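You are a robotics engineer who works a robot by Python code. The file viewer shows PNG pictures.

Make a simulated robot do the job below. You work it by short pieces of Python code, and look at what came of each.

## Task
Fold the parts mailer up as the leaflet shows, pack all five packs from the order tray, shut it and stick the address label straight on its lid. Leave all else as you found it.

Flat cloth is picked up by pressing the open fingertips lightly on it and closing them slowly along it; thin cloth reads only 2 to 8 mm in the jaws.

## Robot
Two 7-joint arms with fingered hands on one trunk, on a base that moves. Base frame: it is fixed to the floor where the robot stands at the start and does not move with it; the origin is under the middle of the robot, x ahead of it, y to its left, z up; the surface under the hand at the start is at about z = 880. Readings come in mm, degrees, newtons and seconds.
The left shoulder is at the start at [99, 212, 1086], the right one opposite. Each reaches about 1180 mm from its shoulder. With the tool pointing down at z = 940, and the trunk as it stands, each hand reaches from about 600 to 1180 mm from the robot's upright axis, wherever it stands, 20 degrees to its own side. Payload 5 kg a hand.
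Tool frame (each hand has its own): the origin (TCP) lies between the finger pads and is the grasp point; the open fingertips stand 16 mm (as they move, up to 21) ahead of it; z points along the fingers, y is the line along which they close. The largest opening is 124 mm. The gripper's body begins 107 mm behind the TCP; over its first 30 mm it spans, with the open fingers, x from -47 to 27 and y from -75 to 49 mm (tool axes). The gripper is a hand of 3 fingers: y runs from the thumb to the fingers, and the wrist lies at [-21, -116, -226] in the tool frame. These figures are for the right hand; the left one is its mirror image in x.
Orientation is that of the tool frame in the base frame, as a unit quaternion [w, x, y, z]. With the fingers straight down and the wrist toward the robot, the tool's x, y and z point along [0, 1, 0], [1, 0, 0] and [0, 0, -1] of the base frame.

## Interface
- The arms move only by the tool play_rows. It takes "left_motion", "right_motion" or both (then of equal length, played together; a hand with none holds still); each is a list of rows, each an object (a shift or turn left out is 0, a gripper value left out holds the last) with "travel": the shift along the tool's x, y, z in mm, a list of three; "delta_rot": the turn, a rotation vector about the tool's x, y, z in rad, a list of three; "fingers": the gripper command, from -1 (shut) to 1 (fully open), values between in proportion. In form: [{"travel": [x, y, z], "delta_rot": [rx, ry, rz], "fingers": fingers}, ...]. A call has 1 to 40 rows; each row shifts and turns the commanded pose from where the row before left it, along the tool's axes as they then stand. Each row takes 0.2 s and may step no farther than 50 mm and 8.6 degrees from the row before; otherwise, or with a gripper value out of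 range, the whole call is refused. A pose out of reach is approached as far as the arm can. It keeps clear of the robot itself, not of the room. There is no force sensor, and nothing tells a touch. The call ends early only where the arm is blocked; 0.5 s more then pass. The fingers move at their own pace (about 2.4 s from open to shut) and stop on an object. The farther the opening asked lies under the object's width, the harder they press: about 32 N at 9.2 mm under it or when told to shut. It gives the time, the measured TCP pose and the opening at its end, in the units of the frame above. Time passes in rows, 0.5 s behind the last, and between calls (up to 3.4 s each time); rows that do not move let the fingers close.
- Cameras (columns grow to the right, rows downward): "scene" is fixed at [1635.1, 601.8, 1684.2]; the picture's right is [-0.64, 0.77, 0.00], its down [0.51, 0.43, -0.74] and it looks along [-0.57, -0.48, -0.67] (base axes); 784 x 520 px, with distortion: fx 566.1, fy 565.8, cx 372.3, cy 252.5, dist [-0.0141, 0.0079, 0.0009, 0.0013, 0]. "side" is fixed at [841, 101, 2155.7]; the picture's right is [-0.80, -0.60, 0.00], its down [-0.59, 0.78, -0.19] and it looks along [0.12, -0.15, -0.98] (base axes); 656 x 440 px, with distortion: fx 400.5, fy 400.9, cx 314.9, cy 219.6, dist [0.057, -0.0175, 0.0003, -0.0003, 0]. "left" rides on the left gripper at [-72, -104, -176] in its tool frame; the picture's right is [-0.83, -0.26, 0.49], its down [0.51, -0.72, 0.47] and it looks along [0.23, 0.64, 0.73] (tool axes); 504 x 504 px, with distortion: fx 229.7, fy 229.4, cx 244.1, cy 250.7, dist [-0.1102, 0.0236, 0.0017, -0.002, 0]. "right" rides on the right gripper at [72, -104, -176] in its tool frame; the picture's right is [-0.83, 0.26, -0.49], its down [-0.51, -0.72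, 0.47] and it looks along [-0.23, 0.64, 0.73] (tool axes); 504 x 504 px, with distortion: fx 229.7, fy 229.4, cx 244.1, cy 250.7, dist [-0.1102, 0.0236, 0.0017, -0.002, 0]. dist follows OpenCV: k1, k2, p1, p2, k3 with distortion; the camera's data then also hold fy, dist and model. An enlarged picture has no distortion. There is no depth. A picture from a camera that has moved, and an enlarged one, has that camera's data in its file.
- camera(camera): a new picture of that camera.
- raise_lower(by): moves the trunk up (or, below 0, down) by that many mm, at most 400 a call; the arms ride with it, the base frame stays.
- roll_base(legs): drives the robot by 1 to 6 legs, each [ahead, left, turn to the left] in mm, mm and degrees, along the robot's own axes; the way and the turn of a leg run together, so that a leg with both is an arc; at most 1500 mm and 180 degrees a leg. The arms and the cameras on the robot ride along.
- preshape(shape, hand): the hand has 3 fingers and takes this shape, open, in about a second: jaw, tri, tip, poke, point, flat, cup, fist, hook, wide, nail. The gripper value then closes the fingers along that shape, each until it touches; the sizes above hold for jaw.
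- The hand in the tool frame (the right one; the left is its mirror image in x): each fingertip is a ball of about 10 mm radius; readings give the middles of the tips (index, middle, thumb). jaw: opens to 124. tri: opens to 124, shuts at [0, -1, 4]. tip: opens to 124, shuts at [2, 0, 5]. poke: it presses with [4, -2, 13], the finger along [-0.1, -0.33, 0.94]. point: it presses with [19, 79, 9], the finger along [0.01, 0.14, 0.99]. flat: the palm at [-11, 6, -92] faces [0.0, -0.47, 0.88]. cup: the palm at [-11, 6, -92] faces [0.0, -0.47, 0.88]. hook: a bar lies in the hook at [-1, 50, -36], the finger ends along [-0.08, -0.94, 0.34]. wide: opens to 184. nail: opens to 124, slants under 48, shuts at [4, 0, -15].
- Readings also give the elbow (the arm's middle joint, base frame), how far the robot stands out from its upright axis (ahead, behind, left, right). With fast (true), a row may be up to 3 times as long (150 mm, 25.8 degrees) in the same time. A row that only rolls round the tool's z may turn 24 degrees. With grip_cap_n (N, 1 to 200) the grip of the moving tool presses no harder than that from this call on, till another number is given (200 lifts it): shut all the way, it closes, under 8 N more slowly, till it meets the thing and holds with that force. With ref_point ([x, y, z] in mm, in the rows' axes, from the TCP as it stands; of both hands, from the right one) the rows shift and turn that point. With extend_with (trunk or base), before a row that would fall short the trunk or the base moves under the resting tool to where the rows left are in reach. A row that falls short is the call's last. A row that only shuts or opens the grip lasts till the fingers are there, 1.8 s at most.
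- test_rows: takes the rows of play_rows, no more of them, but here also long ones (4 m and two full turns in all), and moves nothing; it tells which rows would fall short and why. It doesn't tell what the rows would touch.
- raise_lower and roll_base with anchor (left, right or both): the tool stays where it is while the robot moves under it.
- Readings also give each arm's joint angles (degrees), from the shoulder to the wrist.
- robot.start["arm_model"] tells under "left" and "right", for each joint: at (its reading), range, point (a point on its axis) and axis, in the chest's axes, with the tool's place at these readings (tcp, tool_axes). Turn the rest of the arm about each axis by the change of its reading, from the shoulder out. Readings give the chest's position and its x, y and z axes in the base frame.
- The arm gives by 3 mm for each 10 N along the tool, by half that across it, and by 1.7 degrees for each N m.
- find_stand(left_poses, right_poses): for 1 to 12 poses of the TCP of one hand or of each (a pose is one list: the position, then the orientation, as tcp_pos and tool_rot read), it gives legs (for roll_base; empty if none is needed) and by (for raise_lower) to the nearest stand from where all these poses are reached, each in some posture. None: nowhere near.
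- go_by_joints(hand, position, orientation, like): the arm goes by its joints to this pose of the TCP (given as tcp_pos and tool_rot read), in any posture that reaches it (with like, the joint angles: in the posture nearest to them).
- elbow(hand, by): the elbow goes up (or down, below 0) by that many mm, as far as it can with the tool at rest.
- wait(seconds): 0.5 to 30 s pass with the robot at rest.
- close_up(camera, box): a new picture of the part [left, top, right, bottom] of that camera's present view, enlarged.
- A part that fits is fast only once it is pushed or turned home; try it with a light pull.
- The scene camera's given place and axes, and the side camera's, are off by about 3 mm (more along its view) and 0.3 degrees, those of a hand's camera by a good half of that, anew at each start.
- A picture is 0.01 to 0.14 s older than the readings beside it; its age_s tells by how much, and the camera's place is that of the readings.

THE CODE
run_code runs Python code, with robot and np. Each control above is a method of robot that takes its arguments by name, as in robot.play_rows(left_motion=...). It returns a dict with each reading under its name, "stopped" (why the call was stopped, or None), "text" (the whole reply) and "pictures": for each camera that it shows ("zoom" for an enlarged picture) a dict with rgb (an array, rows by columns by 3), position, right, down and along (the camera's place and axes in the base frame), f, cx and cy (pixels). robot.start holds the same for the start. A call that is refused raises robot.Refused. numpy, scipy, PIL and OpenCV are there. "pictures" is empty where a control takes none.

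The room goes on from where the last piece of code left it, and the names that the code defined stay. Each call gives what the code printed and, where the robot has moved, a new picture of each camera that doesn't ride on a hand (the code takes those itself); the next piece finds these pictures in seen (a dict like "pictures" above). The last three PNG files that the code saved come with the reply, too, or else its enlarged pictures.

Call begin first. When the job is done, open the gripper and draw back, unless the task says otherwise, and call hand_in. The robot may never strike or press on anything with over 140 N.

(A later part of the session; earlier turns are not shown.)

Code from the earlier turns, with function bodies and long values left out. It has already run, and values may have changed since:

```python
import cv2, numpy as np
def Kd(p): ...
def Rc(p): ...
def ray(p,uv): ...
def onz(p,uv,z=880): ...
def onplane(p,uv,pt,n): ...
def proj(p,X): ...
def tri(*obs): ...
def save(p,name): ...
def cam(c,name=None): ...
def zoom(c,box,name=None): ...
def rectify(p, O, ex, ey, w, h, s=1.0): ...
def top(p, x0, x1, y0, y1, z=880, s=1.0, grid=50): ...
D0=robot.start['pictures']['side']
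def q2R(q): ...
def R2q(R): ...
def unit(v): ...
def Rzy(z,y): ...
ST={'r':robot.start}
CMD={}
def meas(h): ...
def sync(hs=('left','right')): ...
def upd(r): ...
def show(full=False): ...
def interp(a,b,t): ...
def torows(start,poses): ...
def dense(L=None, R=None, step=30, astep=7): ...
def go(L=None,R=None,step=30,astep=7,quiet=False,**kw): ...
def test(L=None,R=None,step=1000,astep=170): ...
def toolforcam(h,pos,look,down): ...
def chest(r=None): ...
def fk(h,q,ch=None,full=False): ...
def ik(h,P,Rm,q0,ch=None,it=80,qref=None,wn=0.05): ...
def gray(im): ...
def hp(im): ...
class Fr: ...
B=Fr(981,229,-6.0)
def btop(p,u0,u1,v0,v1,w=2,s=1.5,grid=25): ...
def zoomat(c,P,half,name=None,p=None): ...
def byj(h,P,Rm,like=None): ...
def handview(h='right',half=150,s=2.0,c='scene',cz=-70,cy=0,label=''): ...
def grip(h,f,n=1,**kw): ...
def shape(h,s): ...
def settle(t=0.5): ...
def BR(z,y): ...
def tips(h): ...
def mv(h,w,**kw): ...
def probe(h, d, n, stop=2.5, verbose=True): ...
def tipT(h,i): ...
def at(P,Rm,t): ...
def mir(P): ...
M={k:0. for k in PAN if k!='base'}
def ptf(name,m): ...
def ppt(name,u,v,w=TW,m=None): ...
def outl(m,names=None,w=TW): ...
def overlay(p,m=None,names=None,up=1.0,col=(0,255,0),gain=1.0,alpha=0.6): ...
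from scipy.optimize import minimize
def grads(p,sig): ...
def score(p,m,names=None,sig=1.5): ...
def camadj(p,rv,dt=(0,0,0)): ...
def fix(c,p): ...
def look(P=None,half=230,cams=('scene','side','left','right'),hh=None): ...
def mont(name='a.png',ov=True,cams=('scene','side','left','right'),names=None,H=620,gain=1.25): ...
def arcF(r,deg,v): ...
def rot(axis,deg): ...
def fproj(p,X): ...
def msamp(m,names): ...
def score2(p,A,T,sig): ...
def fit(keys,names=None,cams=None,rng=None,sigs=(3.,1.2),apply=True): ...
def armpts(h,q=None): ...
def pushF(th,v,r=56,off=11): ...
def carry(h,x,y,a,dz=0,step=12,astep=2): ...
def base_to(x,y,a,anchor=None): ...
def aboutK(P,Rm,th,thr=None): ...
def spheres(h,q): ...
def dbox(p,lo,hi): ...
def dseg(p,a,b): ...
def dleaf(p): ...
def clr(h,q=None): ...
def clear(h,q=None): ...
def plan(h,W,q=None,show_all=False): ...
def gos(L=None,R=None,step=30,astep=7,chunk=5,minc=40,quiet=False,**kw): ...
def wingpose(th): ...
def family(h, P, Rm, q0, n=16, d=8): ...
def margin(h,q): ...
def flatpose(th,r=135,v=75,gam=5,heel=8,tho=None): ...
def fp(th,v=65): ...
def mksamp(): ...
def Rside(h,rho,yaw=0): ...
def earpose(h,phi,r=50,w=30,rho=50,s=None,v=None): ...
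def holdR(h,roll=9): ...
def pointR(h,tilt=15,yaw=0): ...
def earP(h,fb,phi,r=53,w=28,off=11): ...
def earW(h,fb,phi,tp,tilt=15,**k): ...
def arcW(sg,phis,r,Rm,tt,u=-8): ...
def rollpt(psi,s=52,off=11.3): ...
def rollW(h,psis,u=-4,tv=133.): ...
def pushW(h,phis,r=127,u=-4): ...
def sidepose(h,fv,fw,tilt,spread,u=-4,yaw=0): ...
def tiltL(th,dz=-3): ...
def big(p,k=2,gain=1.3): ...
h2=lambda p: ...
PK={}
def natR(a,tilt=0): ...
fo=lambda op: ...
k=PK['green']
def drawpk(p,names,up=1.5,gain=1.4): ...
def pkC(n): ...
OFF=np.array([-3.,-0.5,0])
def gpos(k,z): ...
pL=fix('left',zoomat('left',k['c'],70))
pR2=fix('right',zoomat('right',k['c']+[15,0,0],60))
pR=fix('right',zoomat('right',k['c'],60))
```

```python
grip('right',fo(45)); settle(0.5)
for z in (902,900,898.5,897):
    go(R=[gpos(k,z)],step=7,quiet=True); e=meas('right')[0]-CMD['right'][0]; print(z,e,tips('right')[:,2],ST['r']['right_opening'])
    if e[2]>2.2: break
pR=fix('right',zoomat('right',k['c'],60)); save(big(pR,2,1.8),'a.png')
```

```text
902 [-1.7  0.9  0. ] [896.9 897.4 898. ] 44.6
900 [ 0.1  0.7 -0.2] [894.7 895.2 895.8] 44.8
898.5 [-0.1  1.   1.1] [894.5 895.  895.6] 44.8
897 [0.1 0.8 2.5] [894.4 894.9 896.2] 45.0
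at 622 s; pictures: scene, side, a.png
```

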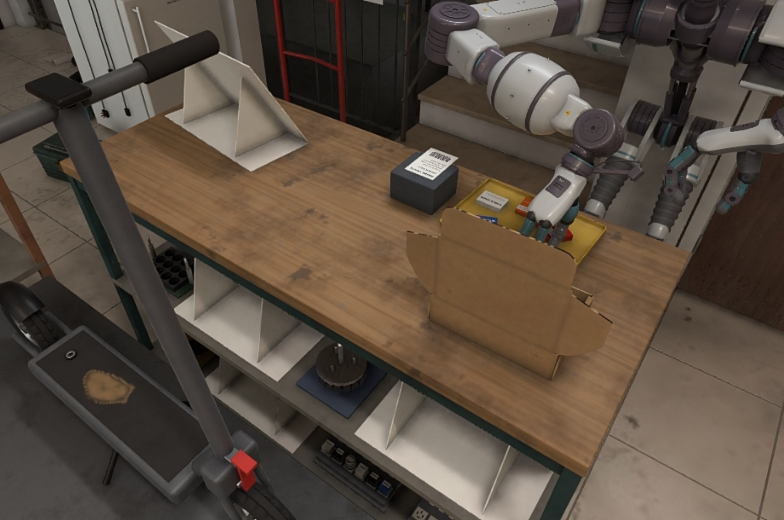

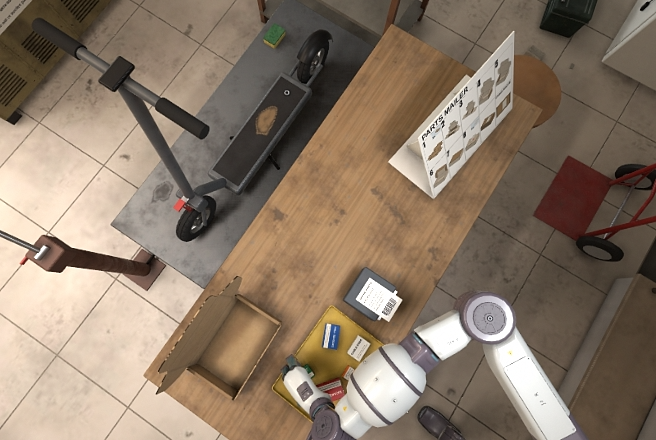

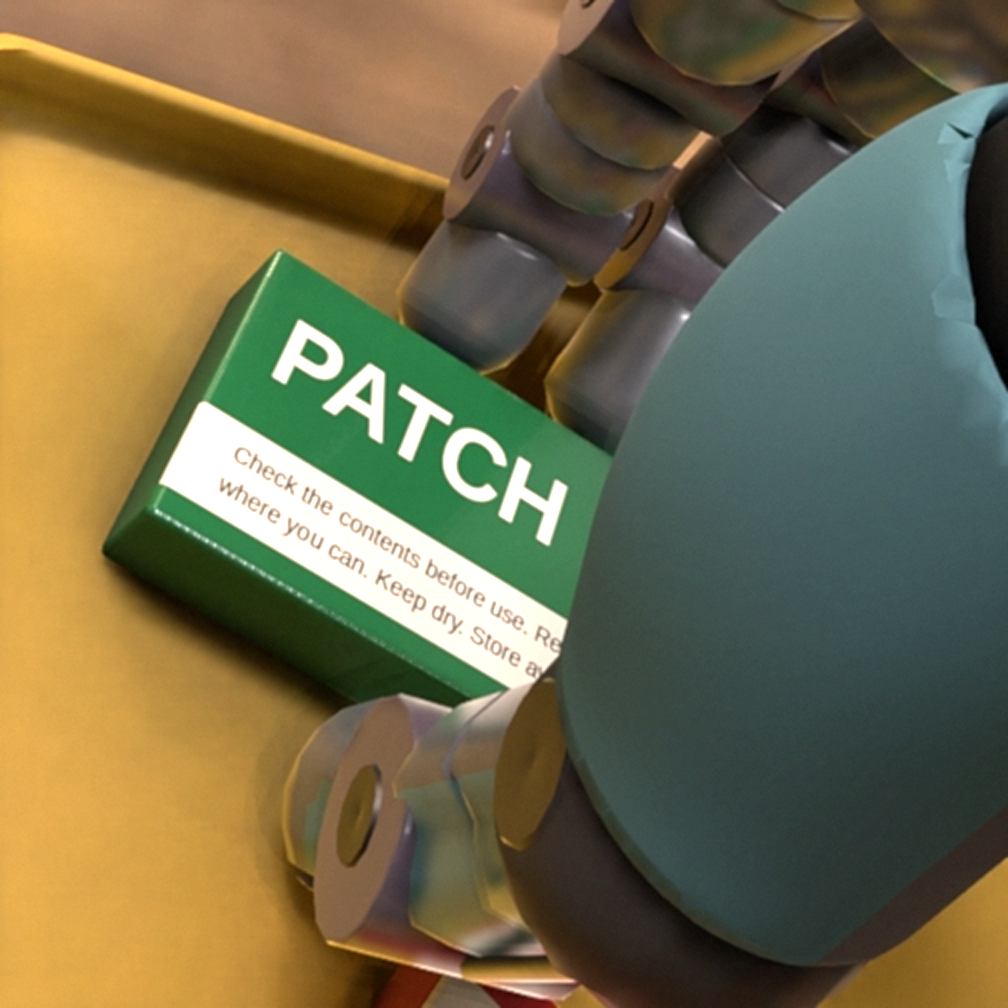

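```python
go(R=[gpos(k,899.8)],quiet=True)
grip('right',-1,grip_cap_n=12); settle(0.5); print(ST['r']['right_opening'],tips('right'))
go(R=[gpos(k,925)],step=8,quiet=True); print(ST['r']['right_opening'])
RN=natR(M['a'])
gos(R=[gpos(k,1005),(B.w(-2,-48,125),RN)],step=25,astep=5)
look(B.w(0,0,40),200)
fit(['x','y','a'],names=['base','F','K','SL','PL','IL','SR','PR','IR'],sigs=(2,1.0),cams=['right'],apply=False)
fit(['x','y','a'],names=['base','F','K','SL','PL','IL','SR','PR','IR','lid','flap'],sigs=(2,1.0),cams=['scene','side'],apply=False)
mont('a.png')
```

```text
36.6 [[764.8 307.1 894.8]
 [757.3 282.9 894.6]
 [708.2 313.2 896.7]]
35.9
left [ 621.8  525.  1071.1] err [-0.4  0.7  1.2] 0.0 open 52.0 jaw J [101.0, 54.7, -48.3, 111.7, 103.3, -82.8, -34.8] elb [318.8, 913.9, 1096.1]
right [ 948.1  291.4 1005.6] err [ 1.5 -1.   0.6] 0.4 open 36.6 jaw J [126.6, 26.5, -92.5, 73.9, 66.4, -65.8, 50.9] elb [524.9, -60.3, 1217.7]
t 629.2 stopped None base [-22.1, 307.4, 3.3] chest [44.6, 308.4, 1189.2]
right {}
fit {'x': 942.9, 'y': 339.2, 'a': 5.0} 663
fit {'x': 946.5, 'y': 343.0, 'a': 5.2} 1228
at 629 s; pictures: scene, side, a.png
```

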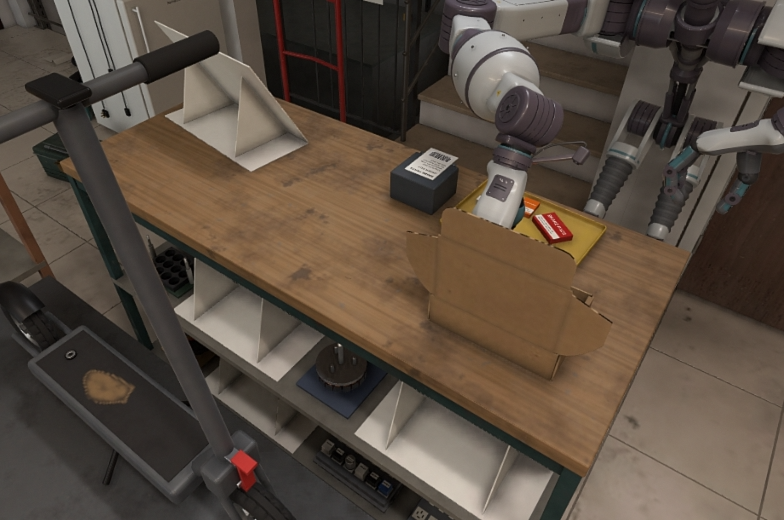

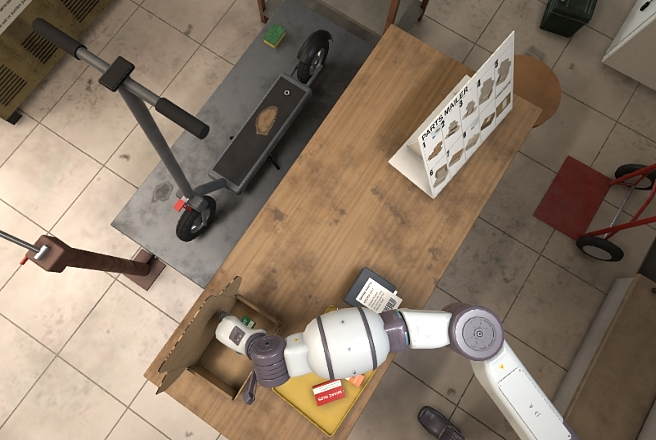

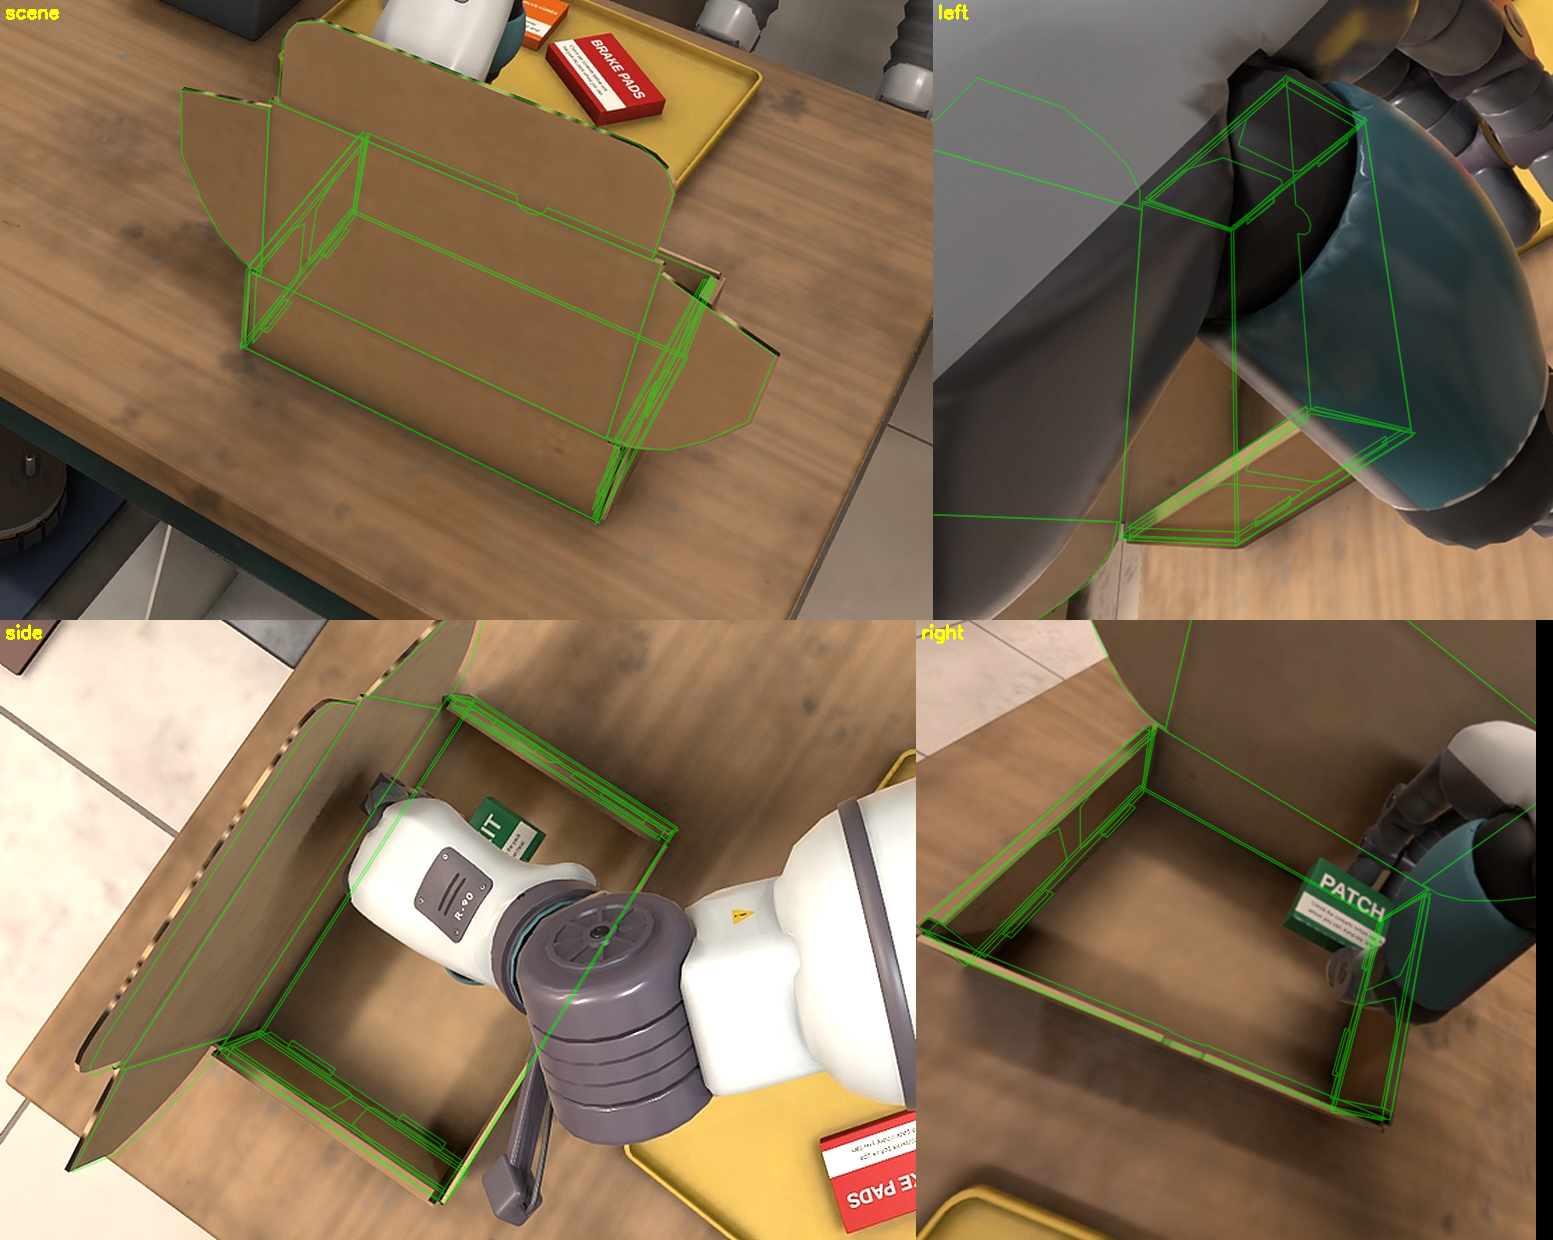

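```python
def place(u,v,w,op,yaw=0):
    RN=natR(M['a']+yaw)
    gos(R=[(B.w(u,v,w+14),RN)],step=18,quiet=True)
    go(R=[(B.w(u,v,w),RN)],step=4,quiet=True); print('down err',meas('right')[0]-CMD['right'][0],ST['r']['right_opening'])
    grip('right',fo(op)); settle(0.5)
    go(R=[(B.w(u,v,w+16),RN)],step=8,quiet=True)
    gos(R=[(B.w(u-4,v,125),RN)],step=25,quiet=True)
place(0,-48,19.5,50)
pR=fix('right',zoomat('right',B.w(0,0,20),170)); save(big(pR,2,1.6),'a.png')
```

```text
down err [-0.2 -0.3 -1.1] 35.6
at 638 s; pictures: scene, side, a.png
```

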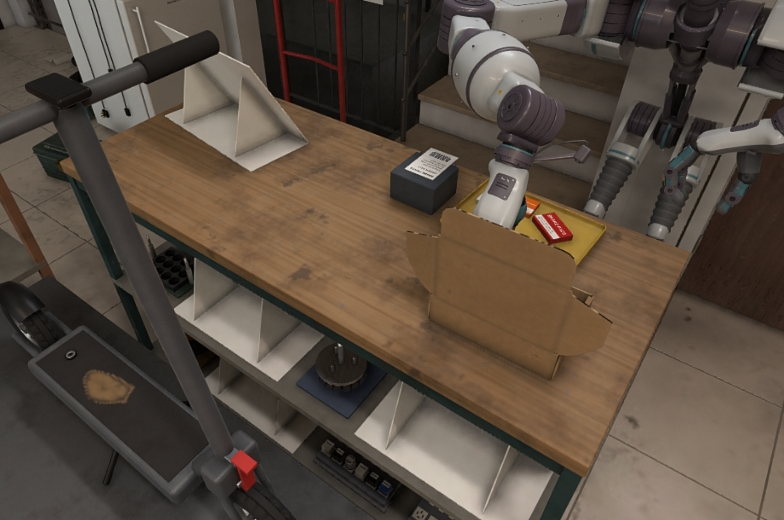

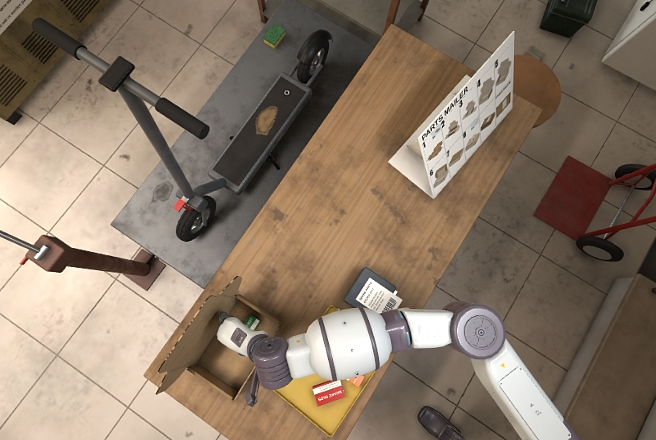

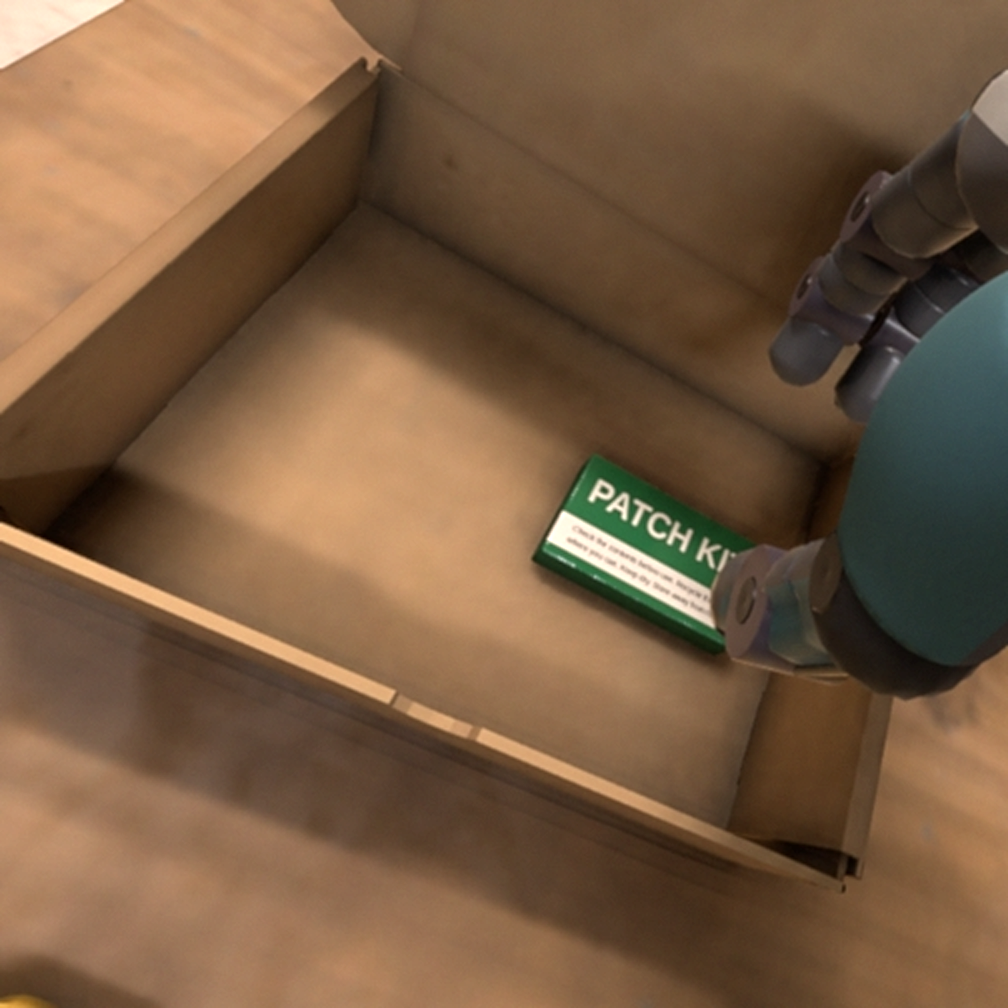

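```python
for n,t in {'red':899.5,'orange':897,'white':898.7,'blue':897}.items(): PK[n]['top']=t; PK[n]['c'][2]=t
def pks(k):
    Rm=rot([0,0,1],k['a']);C=np.array([k['c']+Rm@np.array([sx*k['w']/2,sy*k['l']/2,0]) for sx,sy in [(1,1),(1,-1),(-1,-1),(-1,1)]])
    A=[];T=[]
    for i in range(4):
        a,b=C[i],C[(i+1)%4]; n=int(np.linalg.norm(b-a)/2)
        for t in (np.arange(n)+.5)/n: A.append(a+(b-a)*t);T.append(unit(b-a))
    return np.array(A),np.array(T)
k=PK['red']
gos(R=[(B.w(-120,-48,125),natR(0)),gpos(k,1000)],step=30,astep=6,quiet=True)
gos(R=[(gpos(k,960)[0],gpos(k,960)[1],fo(68))],quiet=True); settle(0.5)
pR=fix('right',zoomat('right',k['c']+[0,-30,0],130)); save(drawpk(pR,['red','orange','white','blue'],2),'a.png')
```

```text
at 644 s; pictures: scene, side, a.png
```

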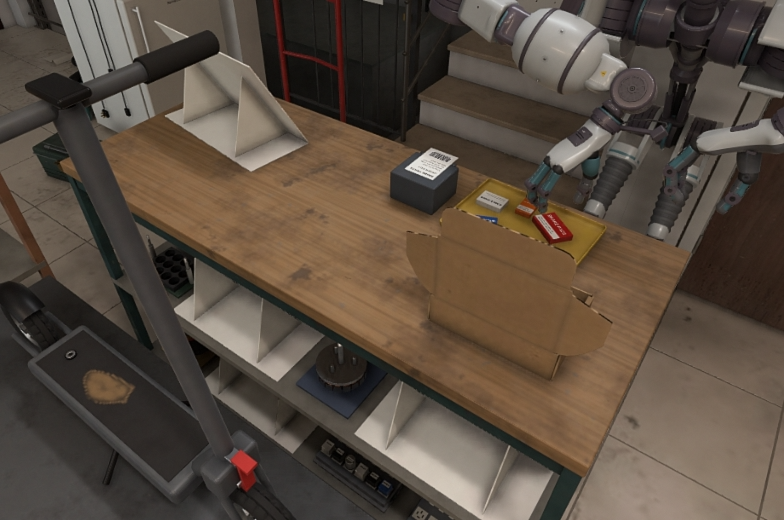

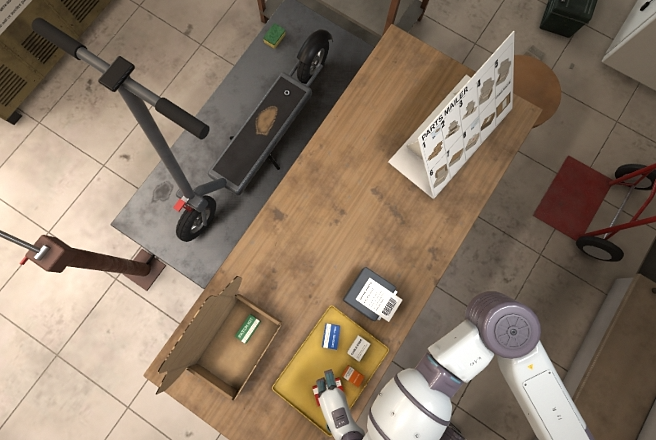

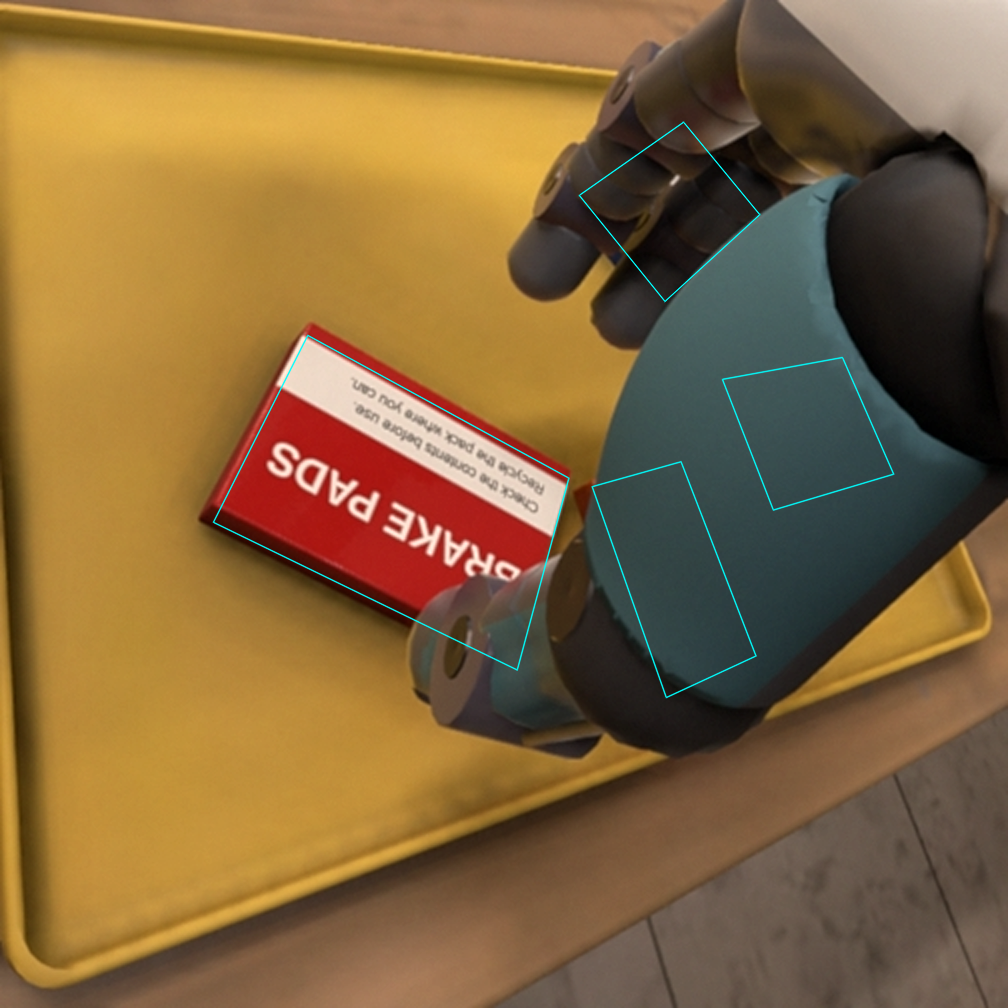

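```python
pT=fix('side',zoomat('side',[680,200,900],125,p=D0))
def fitpk(n,ps,d0=(0,0)):
    k=PK[n]
    def f(x,sig):
        kk=dict(k,c=k['c']+[x[0],x[1],0],a=k['a']+x[2]);A,T=pks(kk);return -sum(score2(p,A,T,sig) for p in ps)
    best=min(((f([dx,dy,0],2.),dx,dy) for dx in np.arange(-4,4.1,1)+d0[0] for dy in np.arange(-4,4.1,1)+d0[1]))
    x=np.array([best[1],best[2],0.])
    r=minimize(f,x,args=(1.2,),method='Nelder-Mead',options=dict(initial_simplex=x+np.vstack([np.zeros(3),np.eye(3)]),xatol=0.1,fatol=0.1));x=r.x
    print(n,x,round(-r.fun)); k['c']=k['c']+[x[0],x[1],0];k['a']+=x[2]
for n in ('orange','white','blue'): fitpk(n,[pT],(5,1))
save(drawpk(pT,['orange','white','blue'],2,1.1),'a.png')
PK['red']['c']+=np.array([6.0,-0.5,0]); k=PK['red']
def pick(k,op,z=899.6,cap=12):
    gos(R=[gpos(k,925)+(fo(op),)],step=20,quiet=True); settle(0.5)
    go(R=[gpos(k,908),gpos(k,z)],step=6,quiet=True); print('down err',meas('right')[0]-CMD['right'][0])
    grip('right',-1,grip_cap_n=cap); settle(0.5); print('grip',ST['r']['right_opening'],tips('right')[:,2])
    go(R=[gpos(k,925)],step=7,quiet=True); print('lifted',ST['r']['right_opening'])
pick(k,66)
pR=fix('right',zoomat('right',k['c']+[0,0,25],80)); save(big(pR,2,1.6),'b.png')
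```

```text
orange [ 4.2  2.4 -0.9] 88
white [ 3.3  1.7 -1. ] 102
blue [ 3.6  0.1 -1.4] 112
down err [-0.1 -0.7  1.1]
grip 47.3 [895.7 895.9 896.3]
lifted 47.5
at 650 s; pictures: scene, side, a.png, b.png
```

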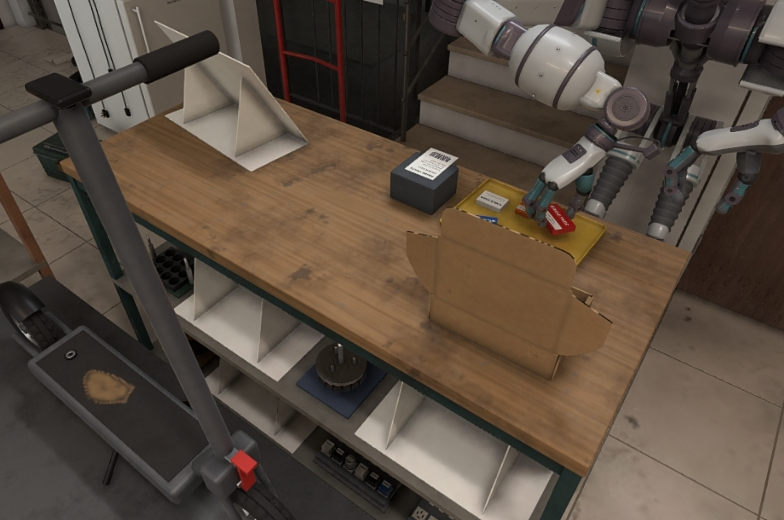

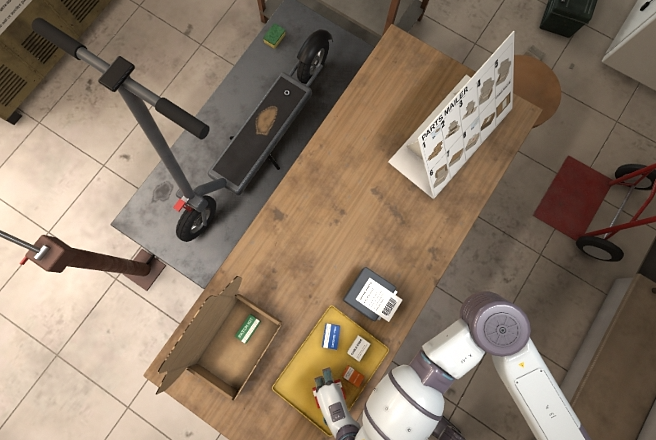

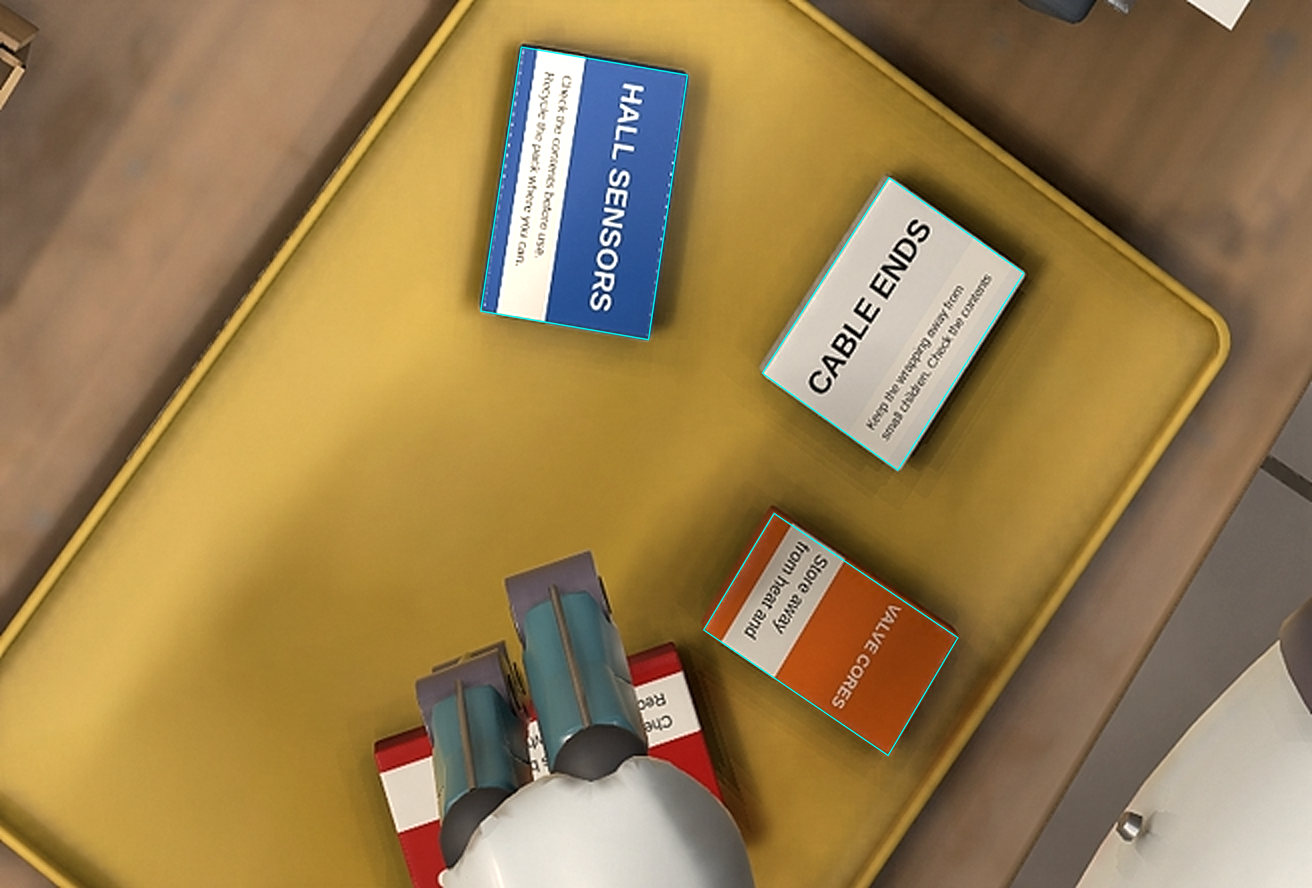

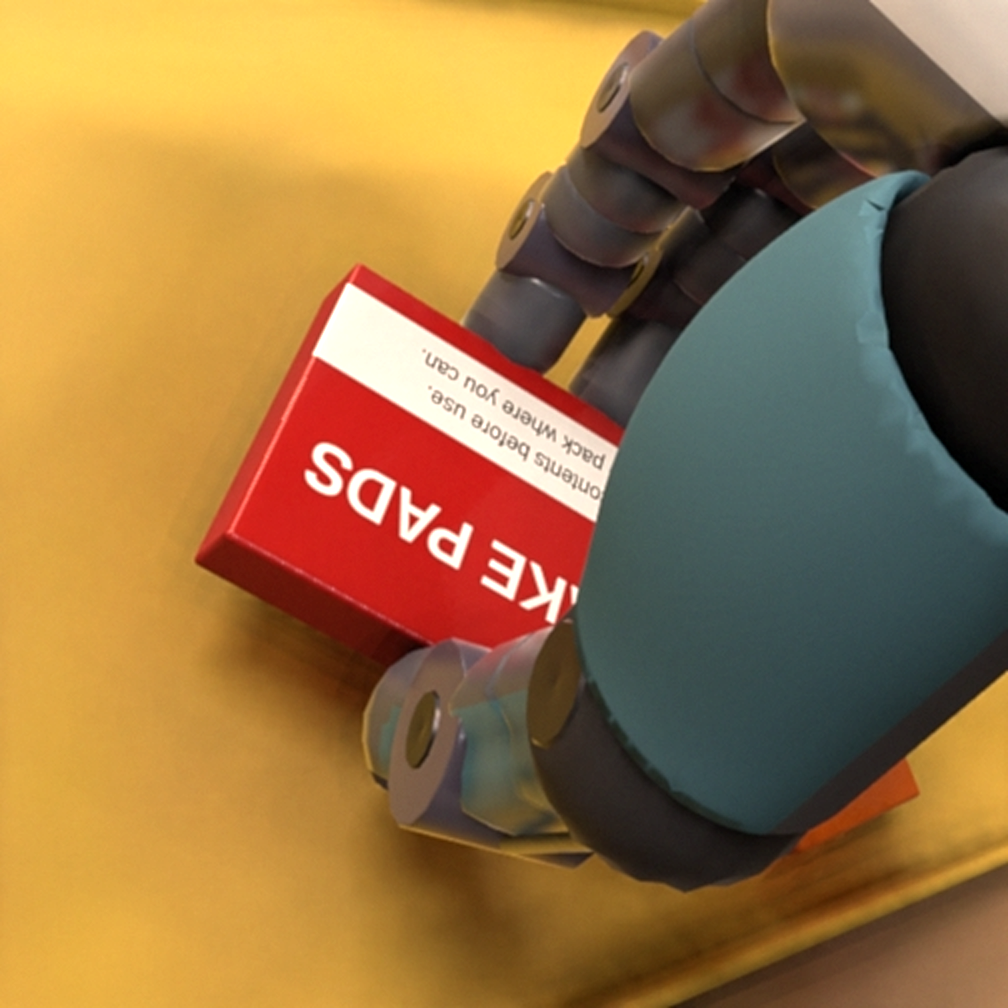

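```python
gos(R=[gpos(k,1005),(B.w(-2,44,125),natR(M['a']))],step=25,astep=5,quiet=True)
place(-1,44,20,62)
pR=fix('right',zoomat('right',B.w(0,20,20),170)); save(big(pR,2,1.6),'a.png')
k=PK['blue']
gos(R=[(B.w(-120,0,125),natR(10)),gpos(k,1000)],step=30,astep=6,quiet=True)
gos(R=[gpos(k,945)+(fo(57),)]); settle(0.5)
pR=fix('right',zoomat('right',k['c'],110)); save(drawpk(pR,['orange','white','blue'],2),'b.png'); print(tips('right'))
```

```text
down err [ 1.7 -0.2 -1.1] 46.0
left [ 621.3  523.6 1071.2] err [-0.9 -0.7  1.3] 0.1 open 52.0 jaw J [100.1, 54.6, -48.0, 111.7, 102.9, -82.8, -35.0] elb [315.7, 908.9, 1098.3]
right [732.5 154.7 948. ] err [-0.5 -4.5  3. ] 0.5 open 57.0 jaw J [128.6, 57.8, -100.6, 113.4, 69.3, -53.7, 39.0] elb [376.5, -273.1, 1213.5]
t 668.9 stopped None base [-22.1, 307.4, 3.3] chest [43.7, 307.6, 1193.4]
right {'disp': (92, 'wrist'), 'tray': (134, 'wrist')}
[[762.1 179.2 942.2]
 [773.2 159.4 943.3]
 [698.2 136.9 943.4]]
at 669 s; pictures: scene, side, a.png, b.png
```

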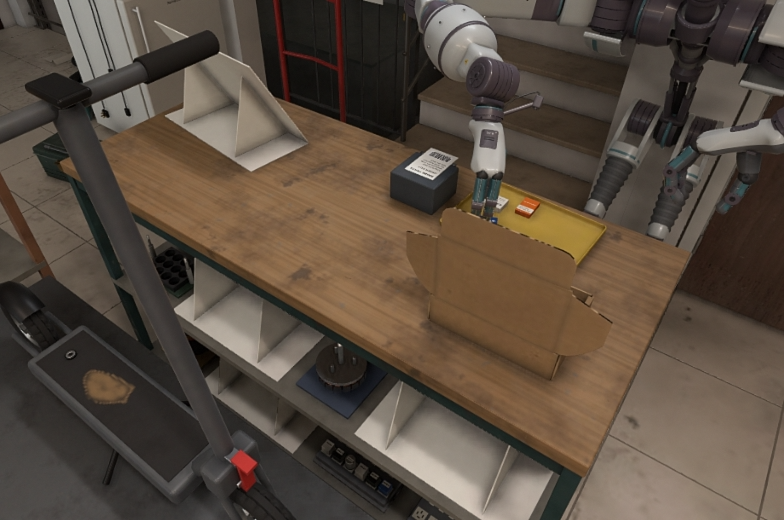

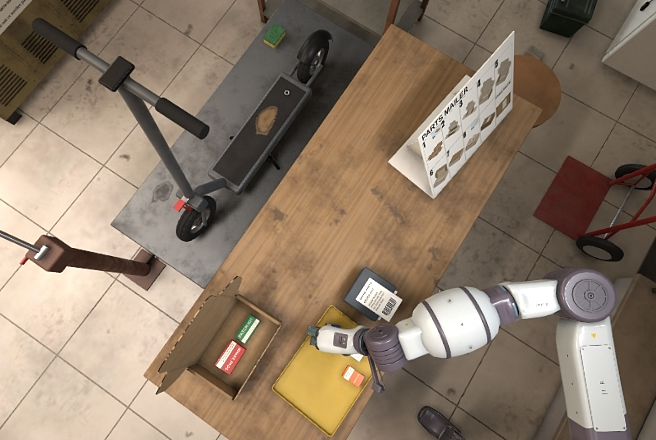

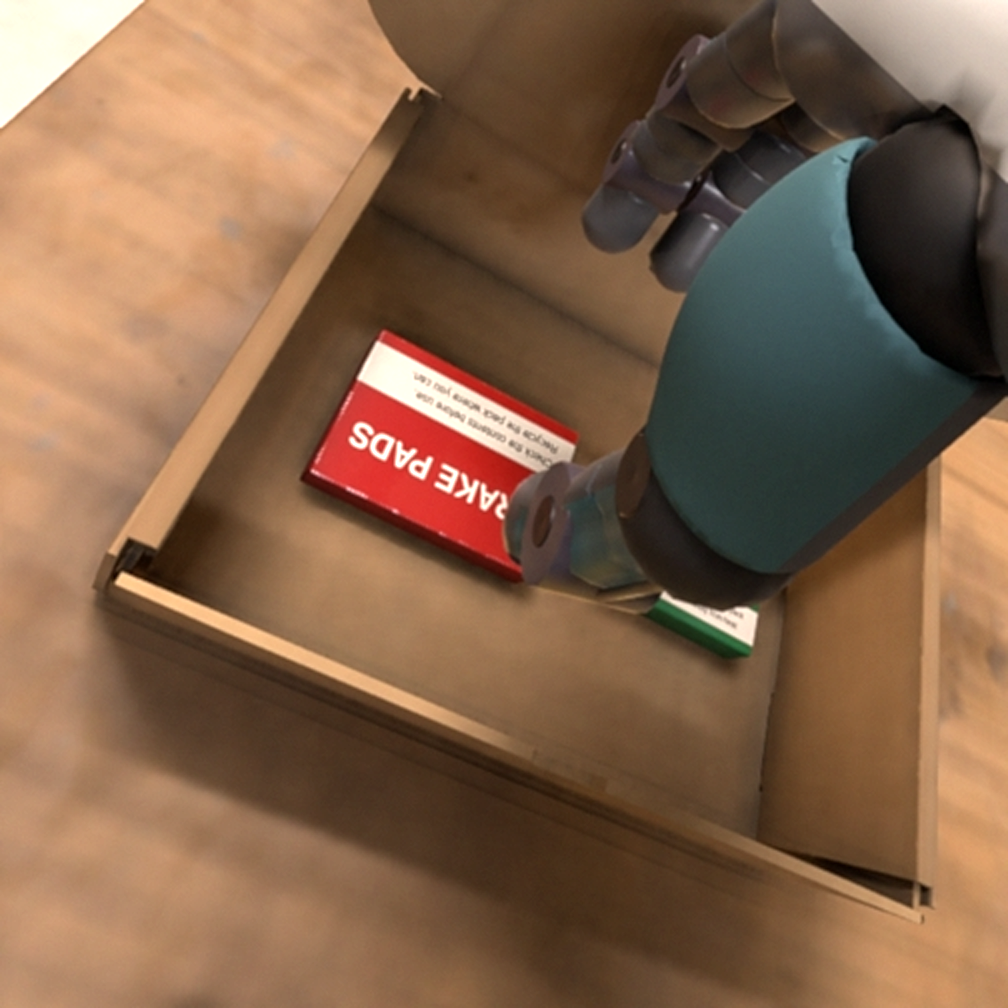

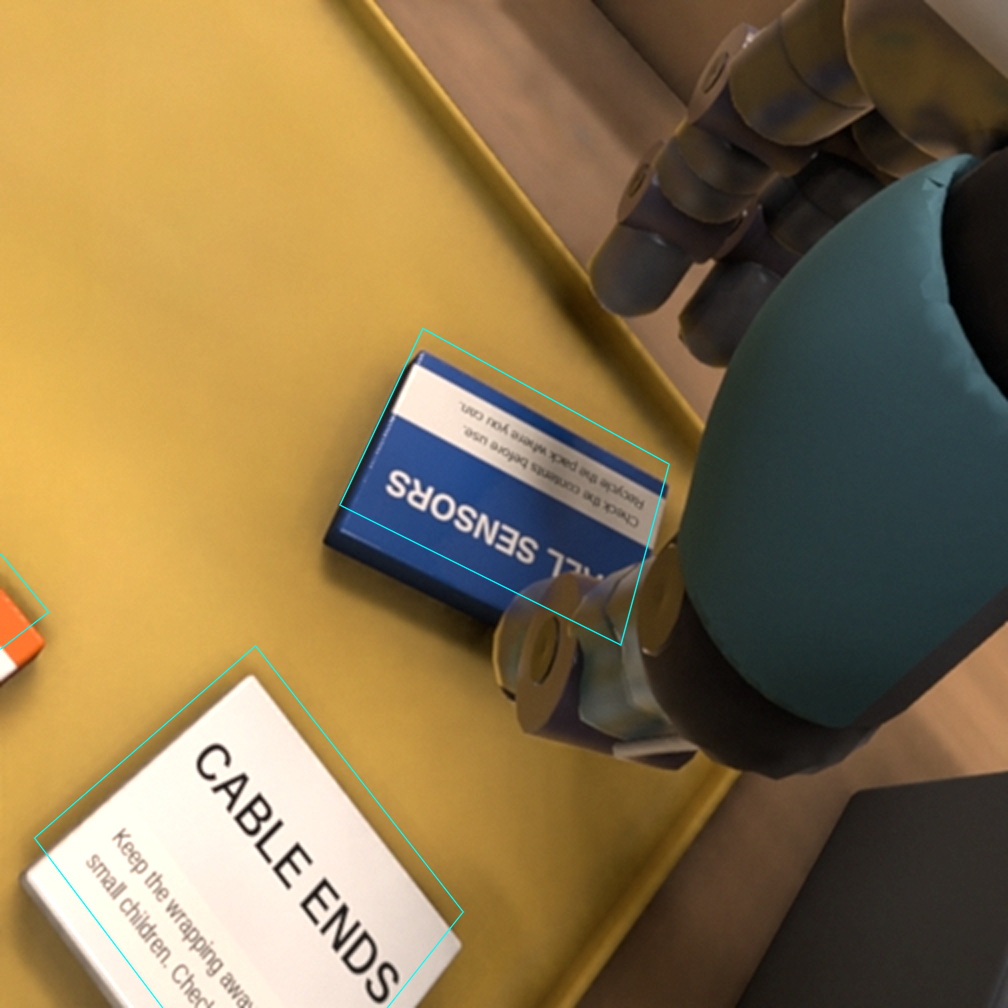

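```python
OFF=np.array([-4.5,-2.,0])
pick(k,57,z=899.2)
pR=fix('right',zoomat('right',k['c']+[0,0,25],80)); save(big(pR,2,1.6),'b.png')
```

```text
down err [0.5 0.2 1.2]
grip 39.6 [895.4 895.4 897.2]
lifted 39.3
at 675 s; pictures: scene, side, b.png
```

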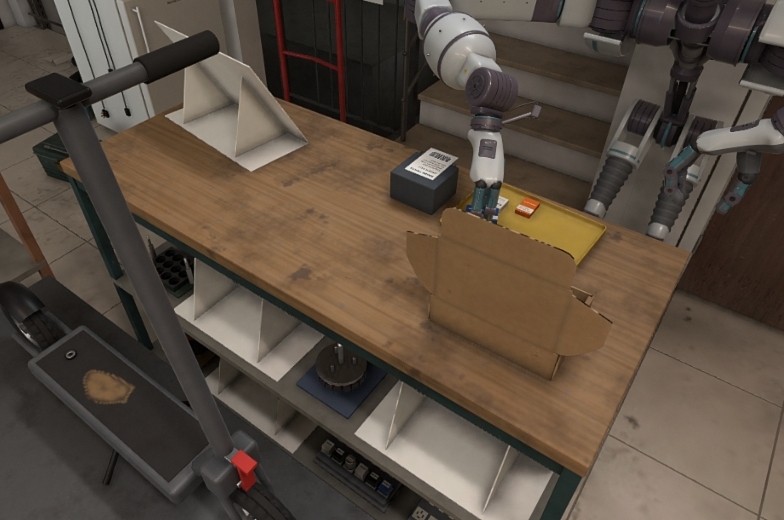

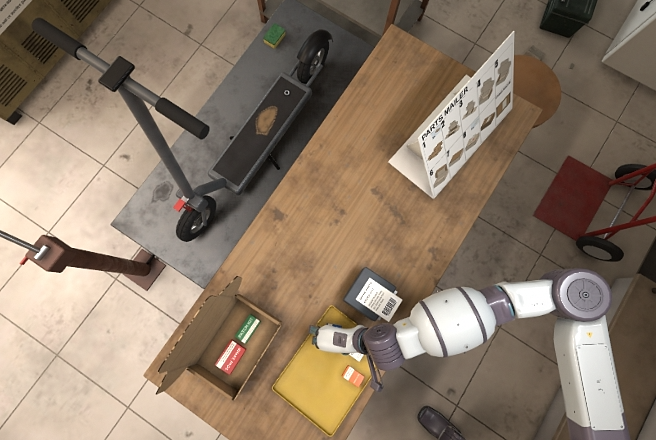

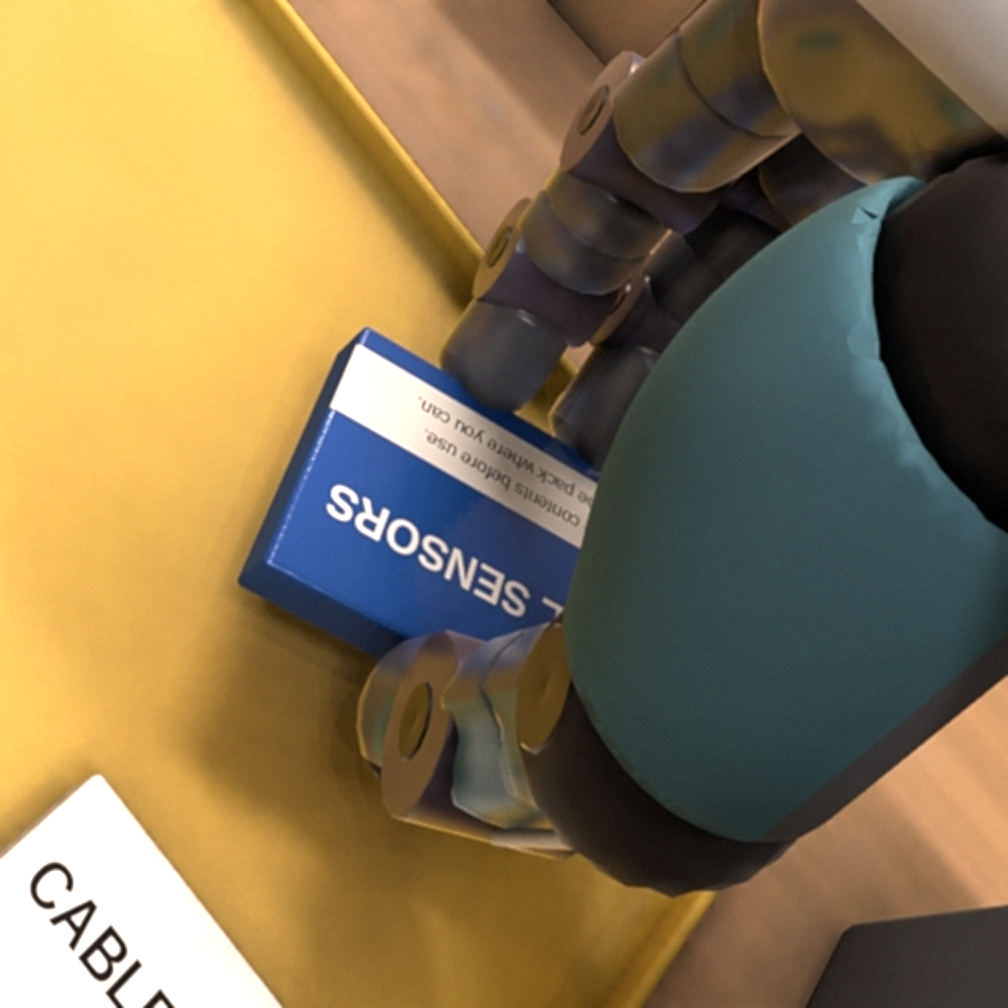

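```python
gos(R=[gpos(k,1000),(B.w(-2,44,120),natR(M['a']))],step=20,astep=4,quiet=True); print(ST['r']['right_opening'])
place(-1,44,35,54)
pR=fix('right',zoomat('right',B.w(0,20,20),170)); save(big(pR,2,1.6),'a.png')
k=PK['white']
gos(R=[(B.w(-120,0,125),natR(5)),gpos(k,1000)],step=30,astep=6,quiet=True)
gos(R=[gpos(k,945)+(fo(57),)]); settle(0.5)
pR=fix('right',zoomat('right',k['c'],110)); save(drawpk(pR,['orange','white'],2),'b.png'); print(tips('right'))
```

```text
39.1
down err [ 2.5 -2.3 -0.5] 38.3
left [ 621.4  522.8 1070.2] err [-0.8 -1.5  0.3] 0.1 open 52.0 jaw J [99.9, 54.7, -48.2, 111.7, 102.8, -82.6, -35.1] elb [313.6, 910.3, 1101.7]
right [647.2 132.7 943.5] err [ 0.8 -2.1 -1.5] 0.3 open 54.8 jaw J [131.4, 61.9, -104.2, 129.5, 54.5, -71.2, 76.0] elb [346.3, -290.0, 1222.5]
t 696.2 stopped None base [-22.1, 307.4, 3.3] chest [43.6, 309.3, 1194.1]
right {'disp': (93, 'wrist'), 'tray': (129, 'wrist')}
[[683.9 142.7 937.2]
 [686.2 118.3 938.4]
 [608.  130.8 939.3]]
at 697 s; pictures: scene, side, a.png, b.png
```

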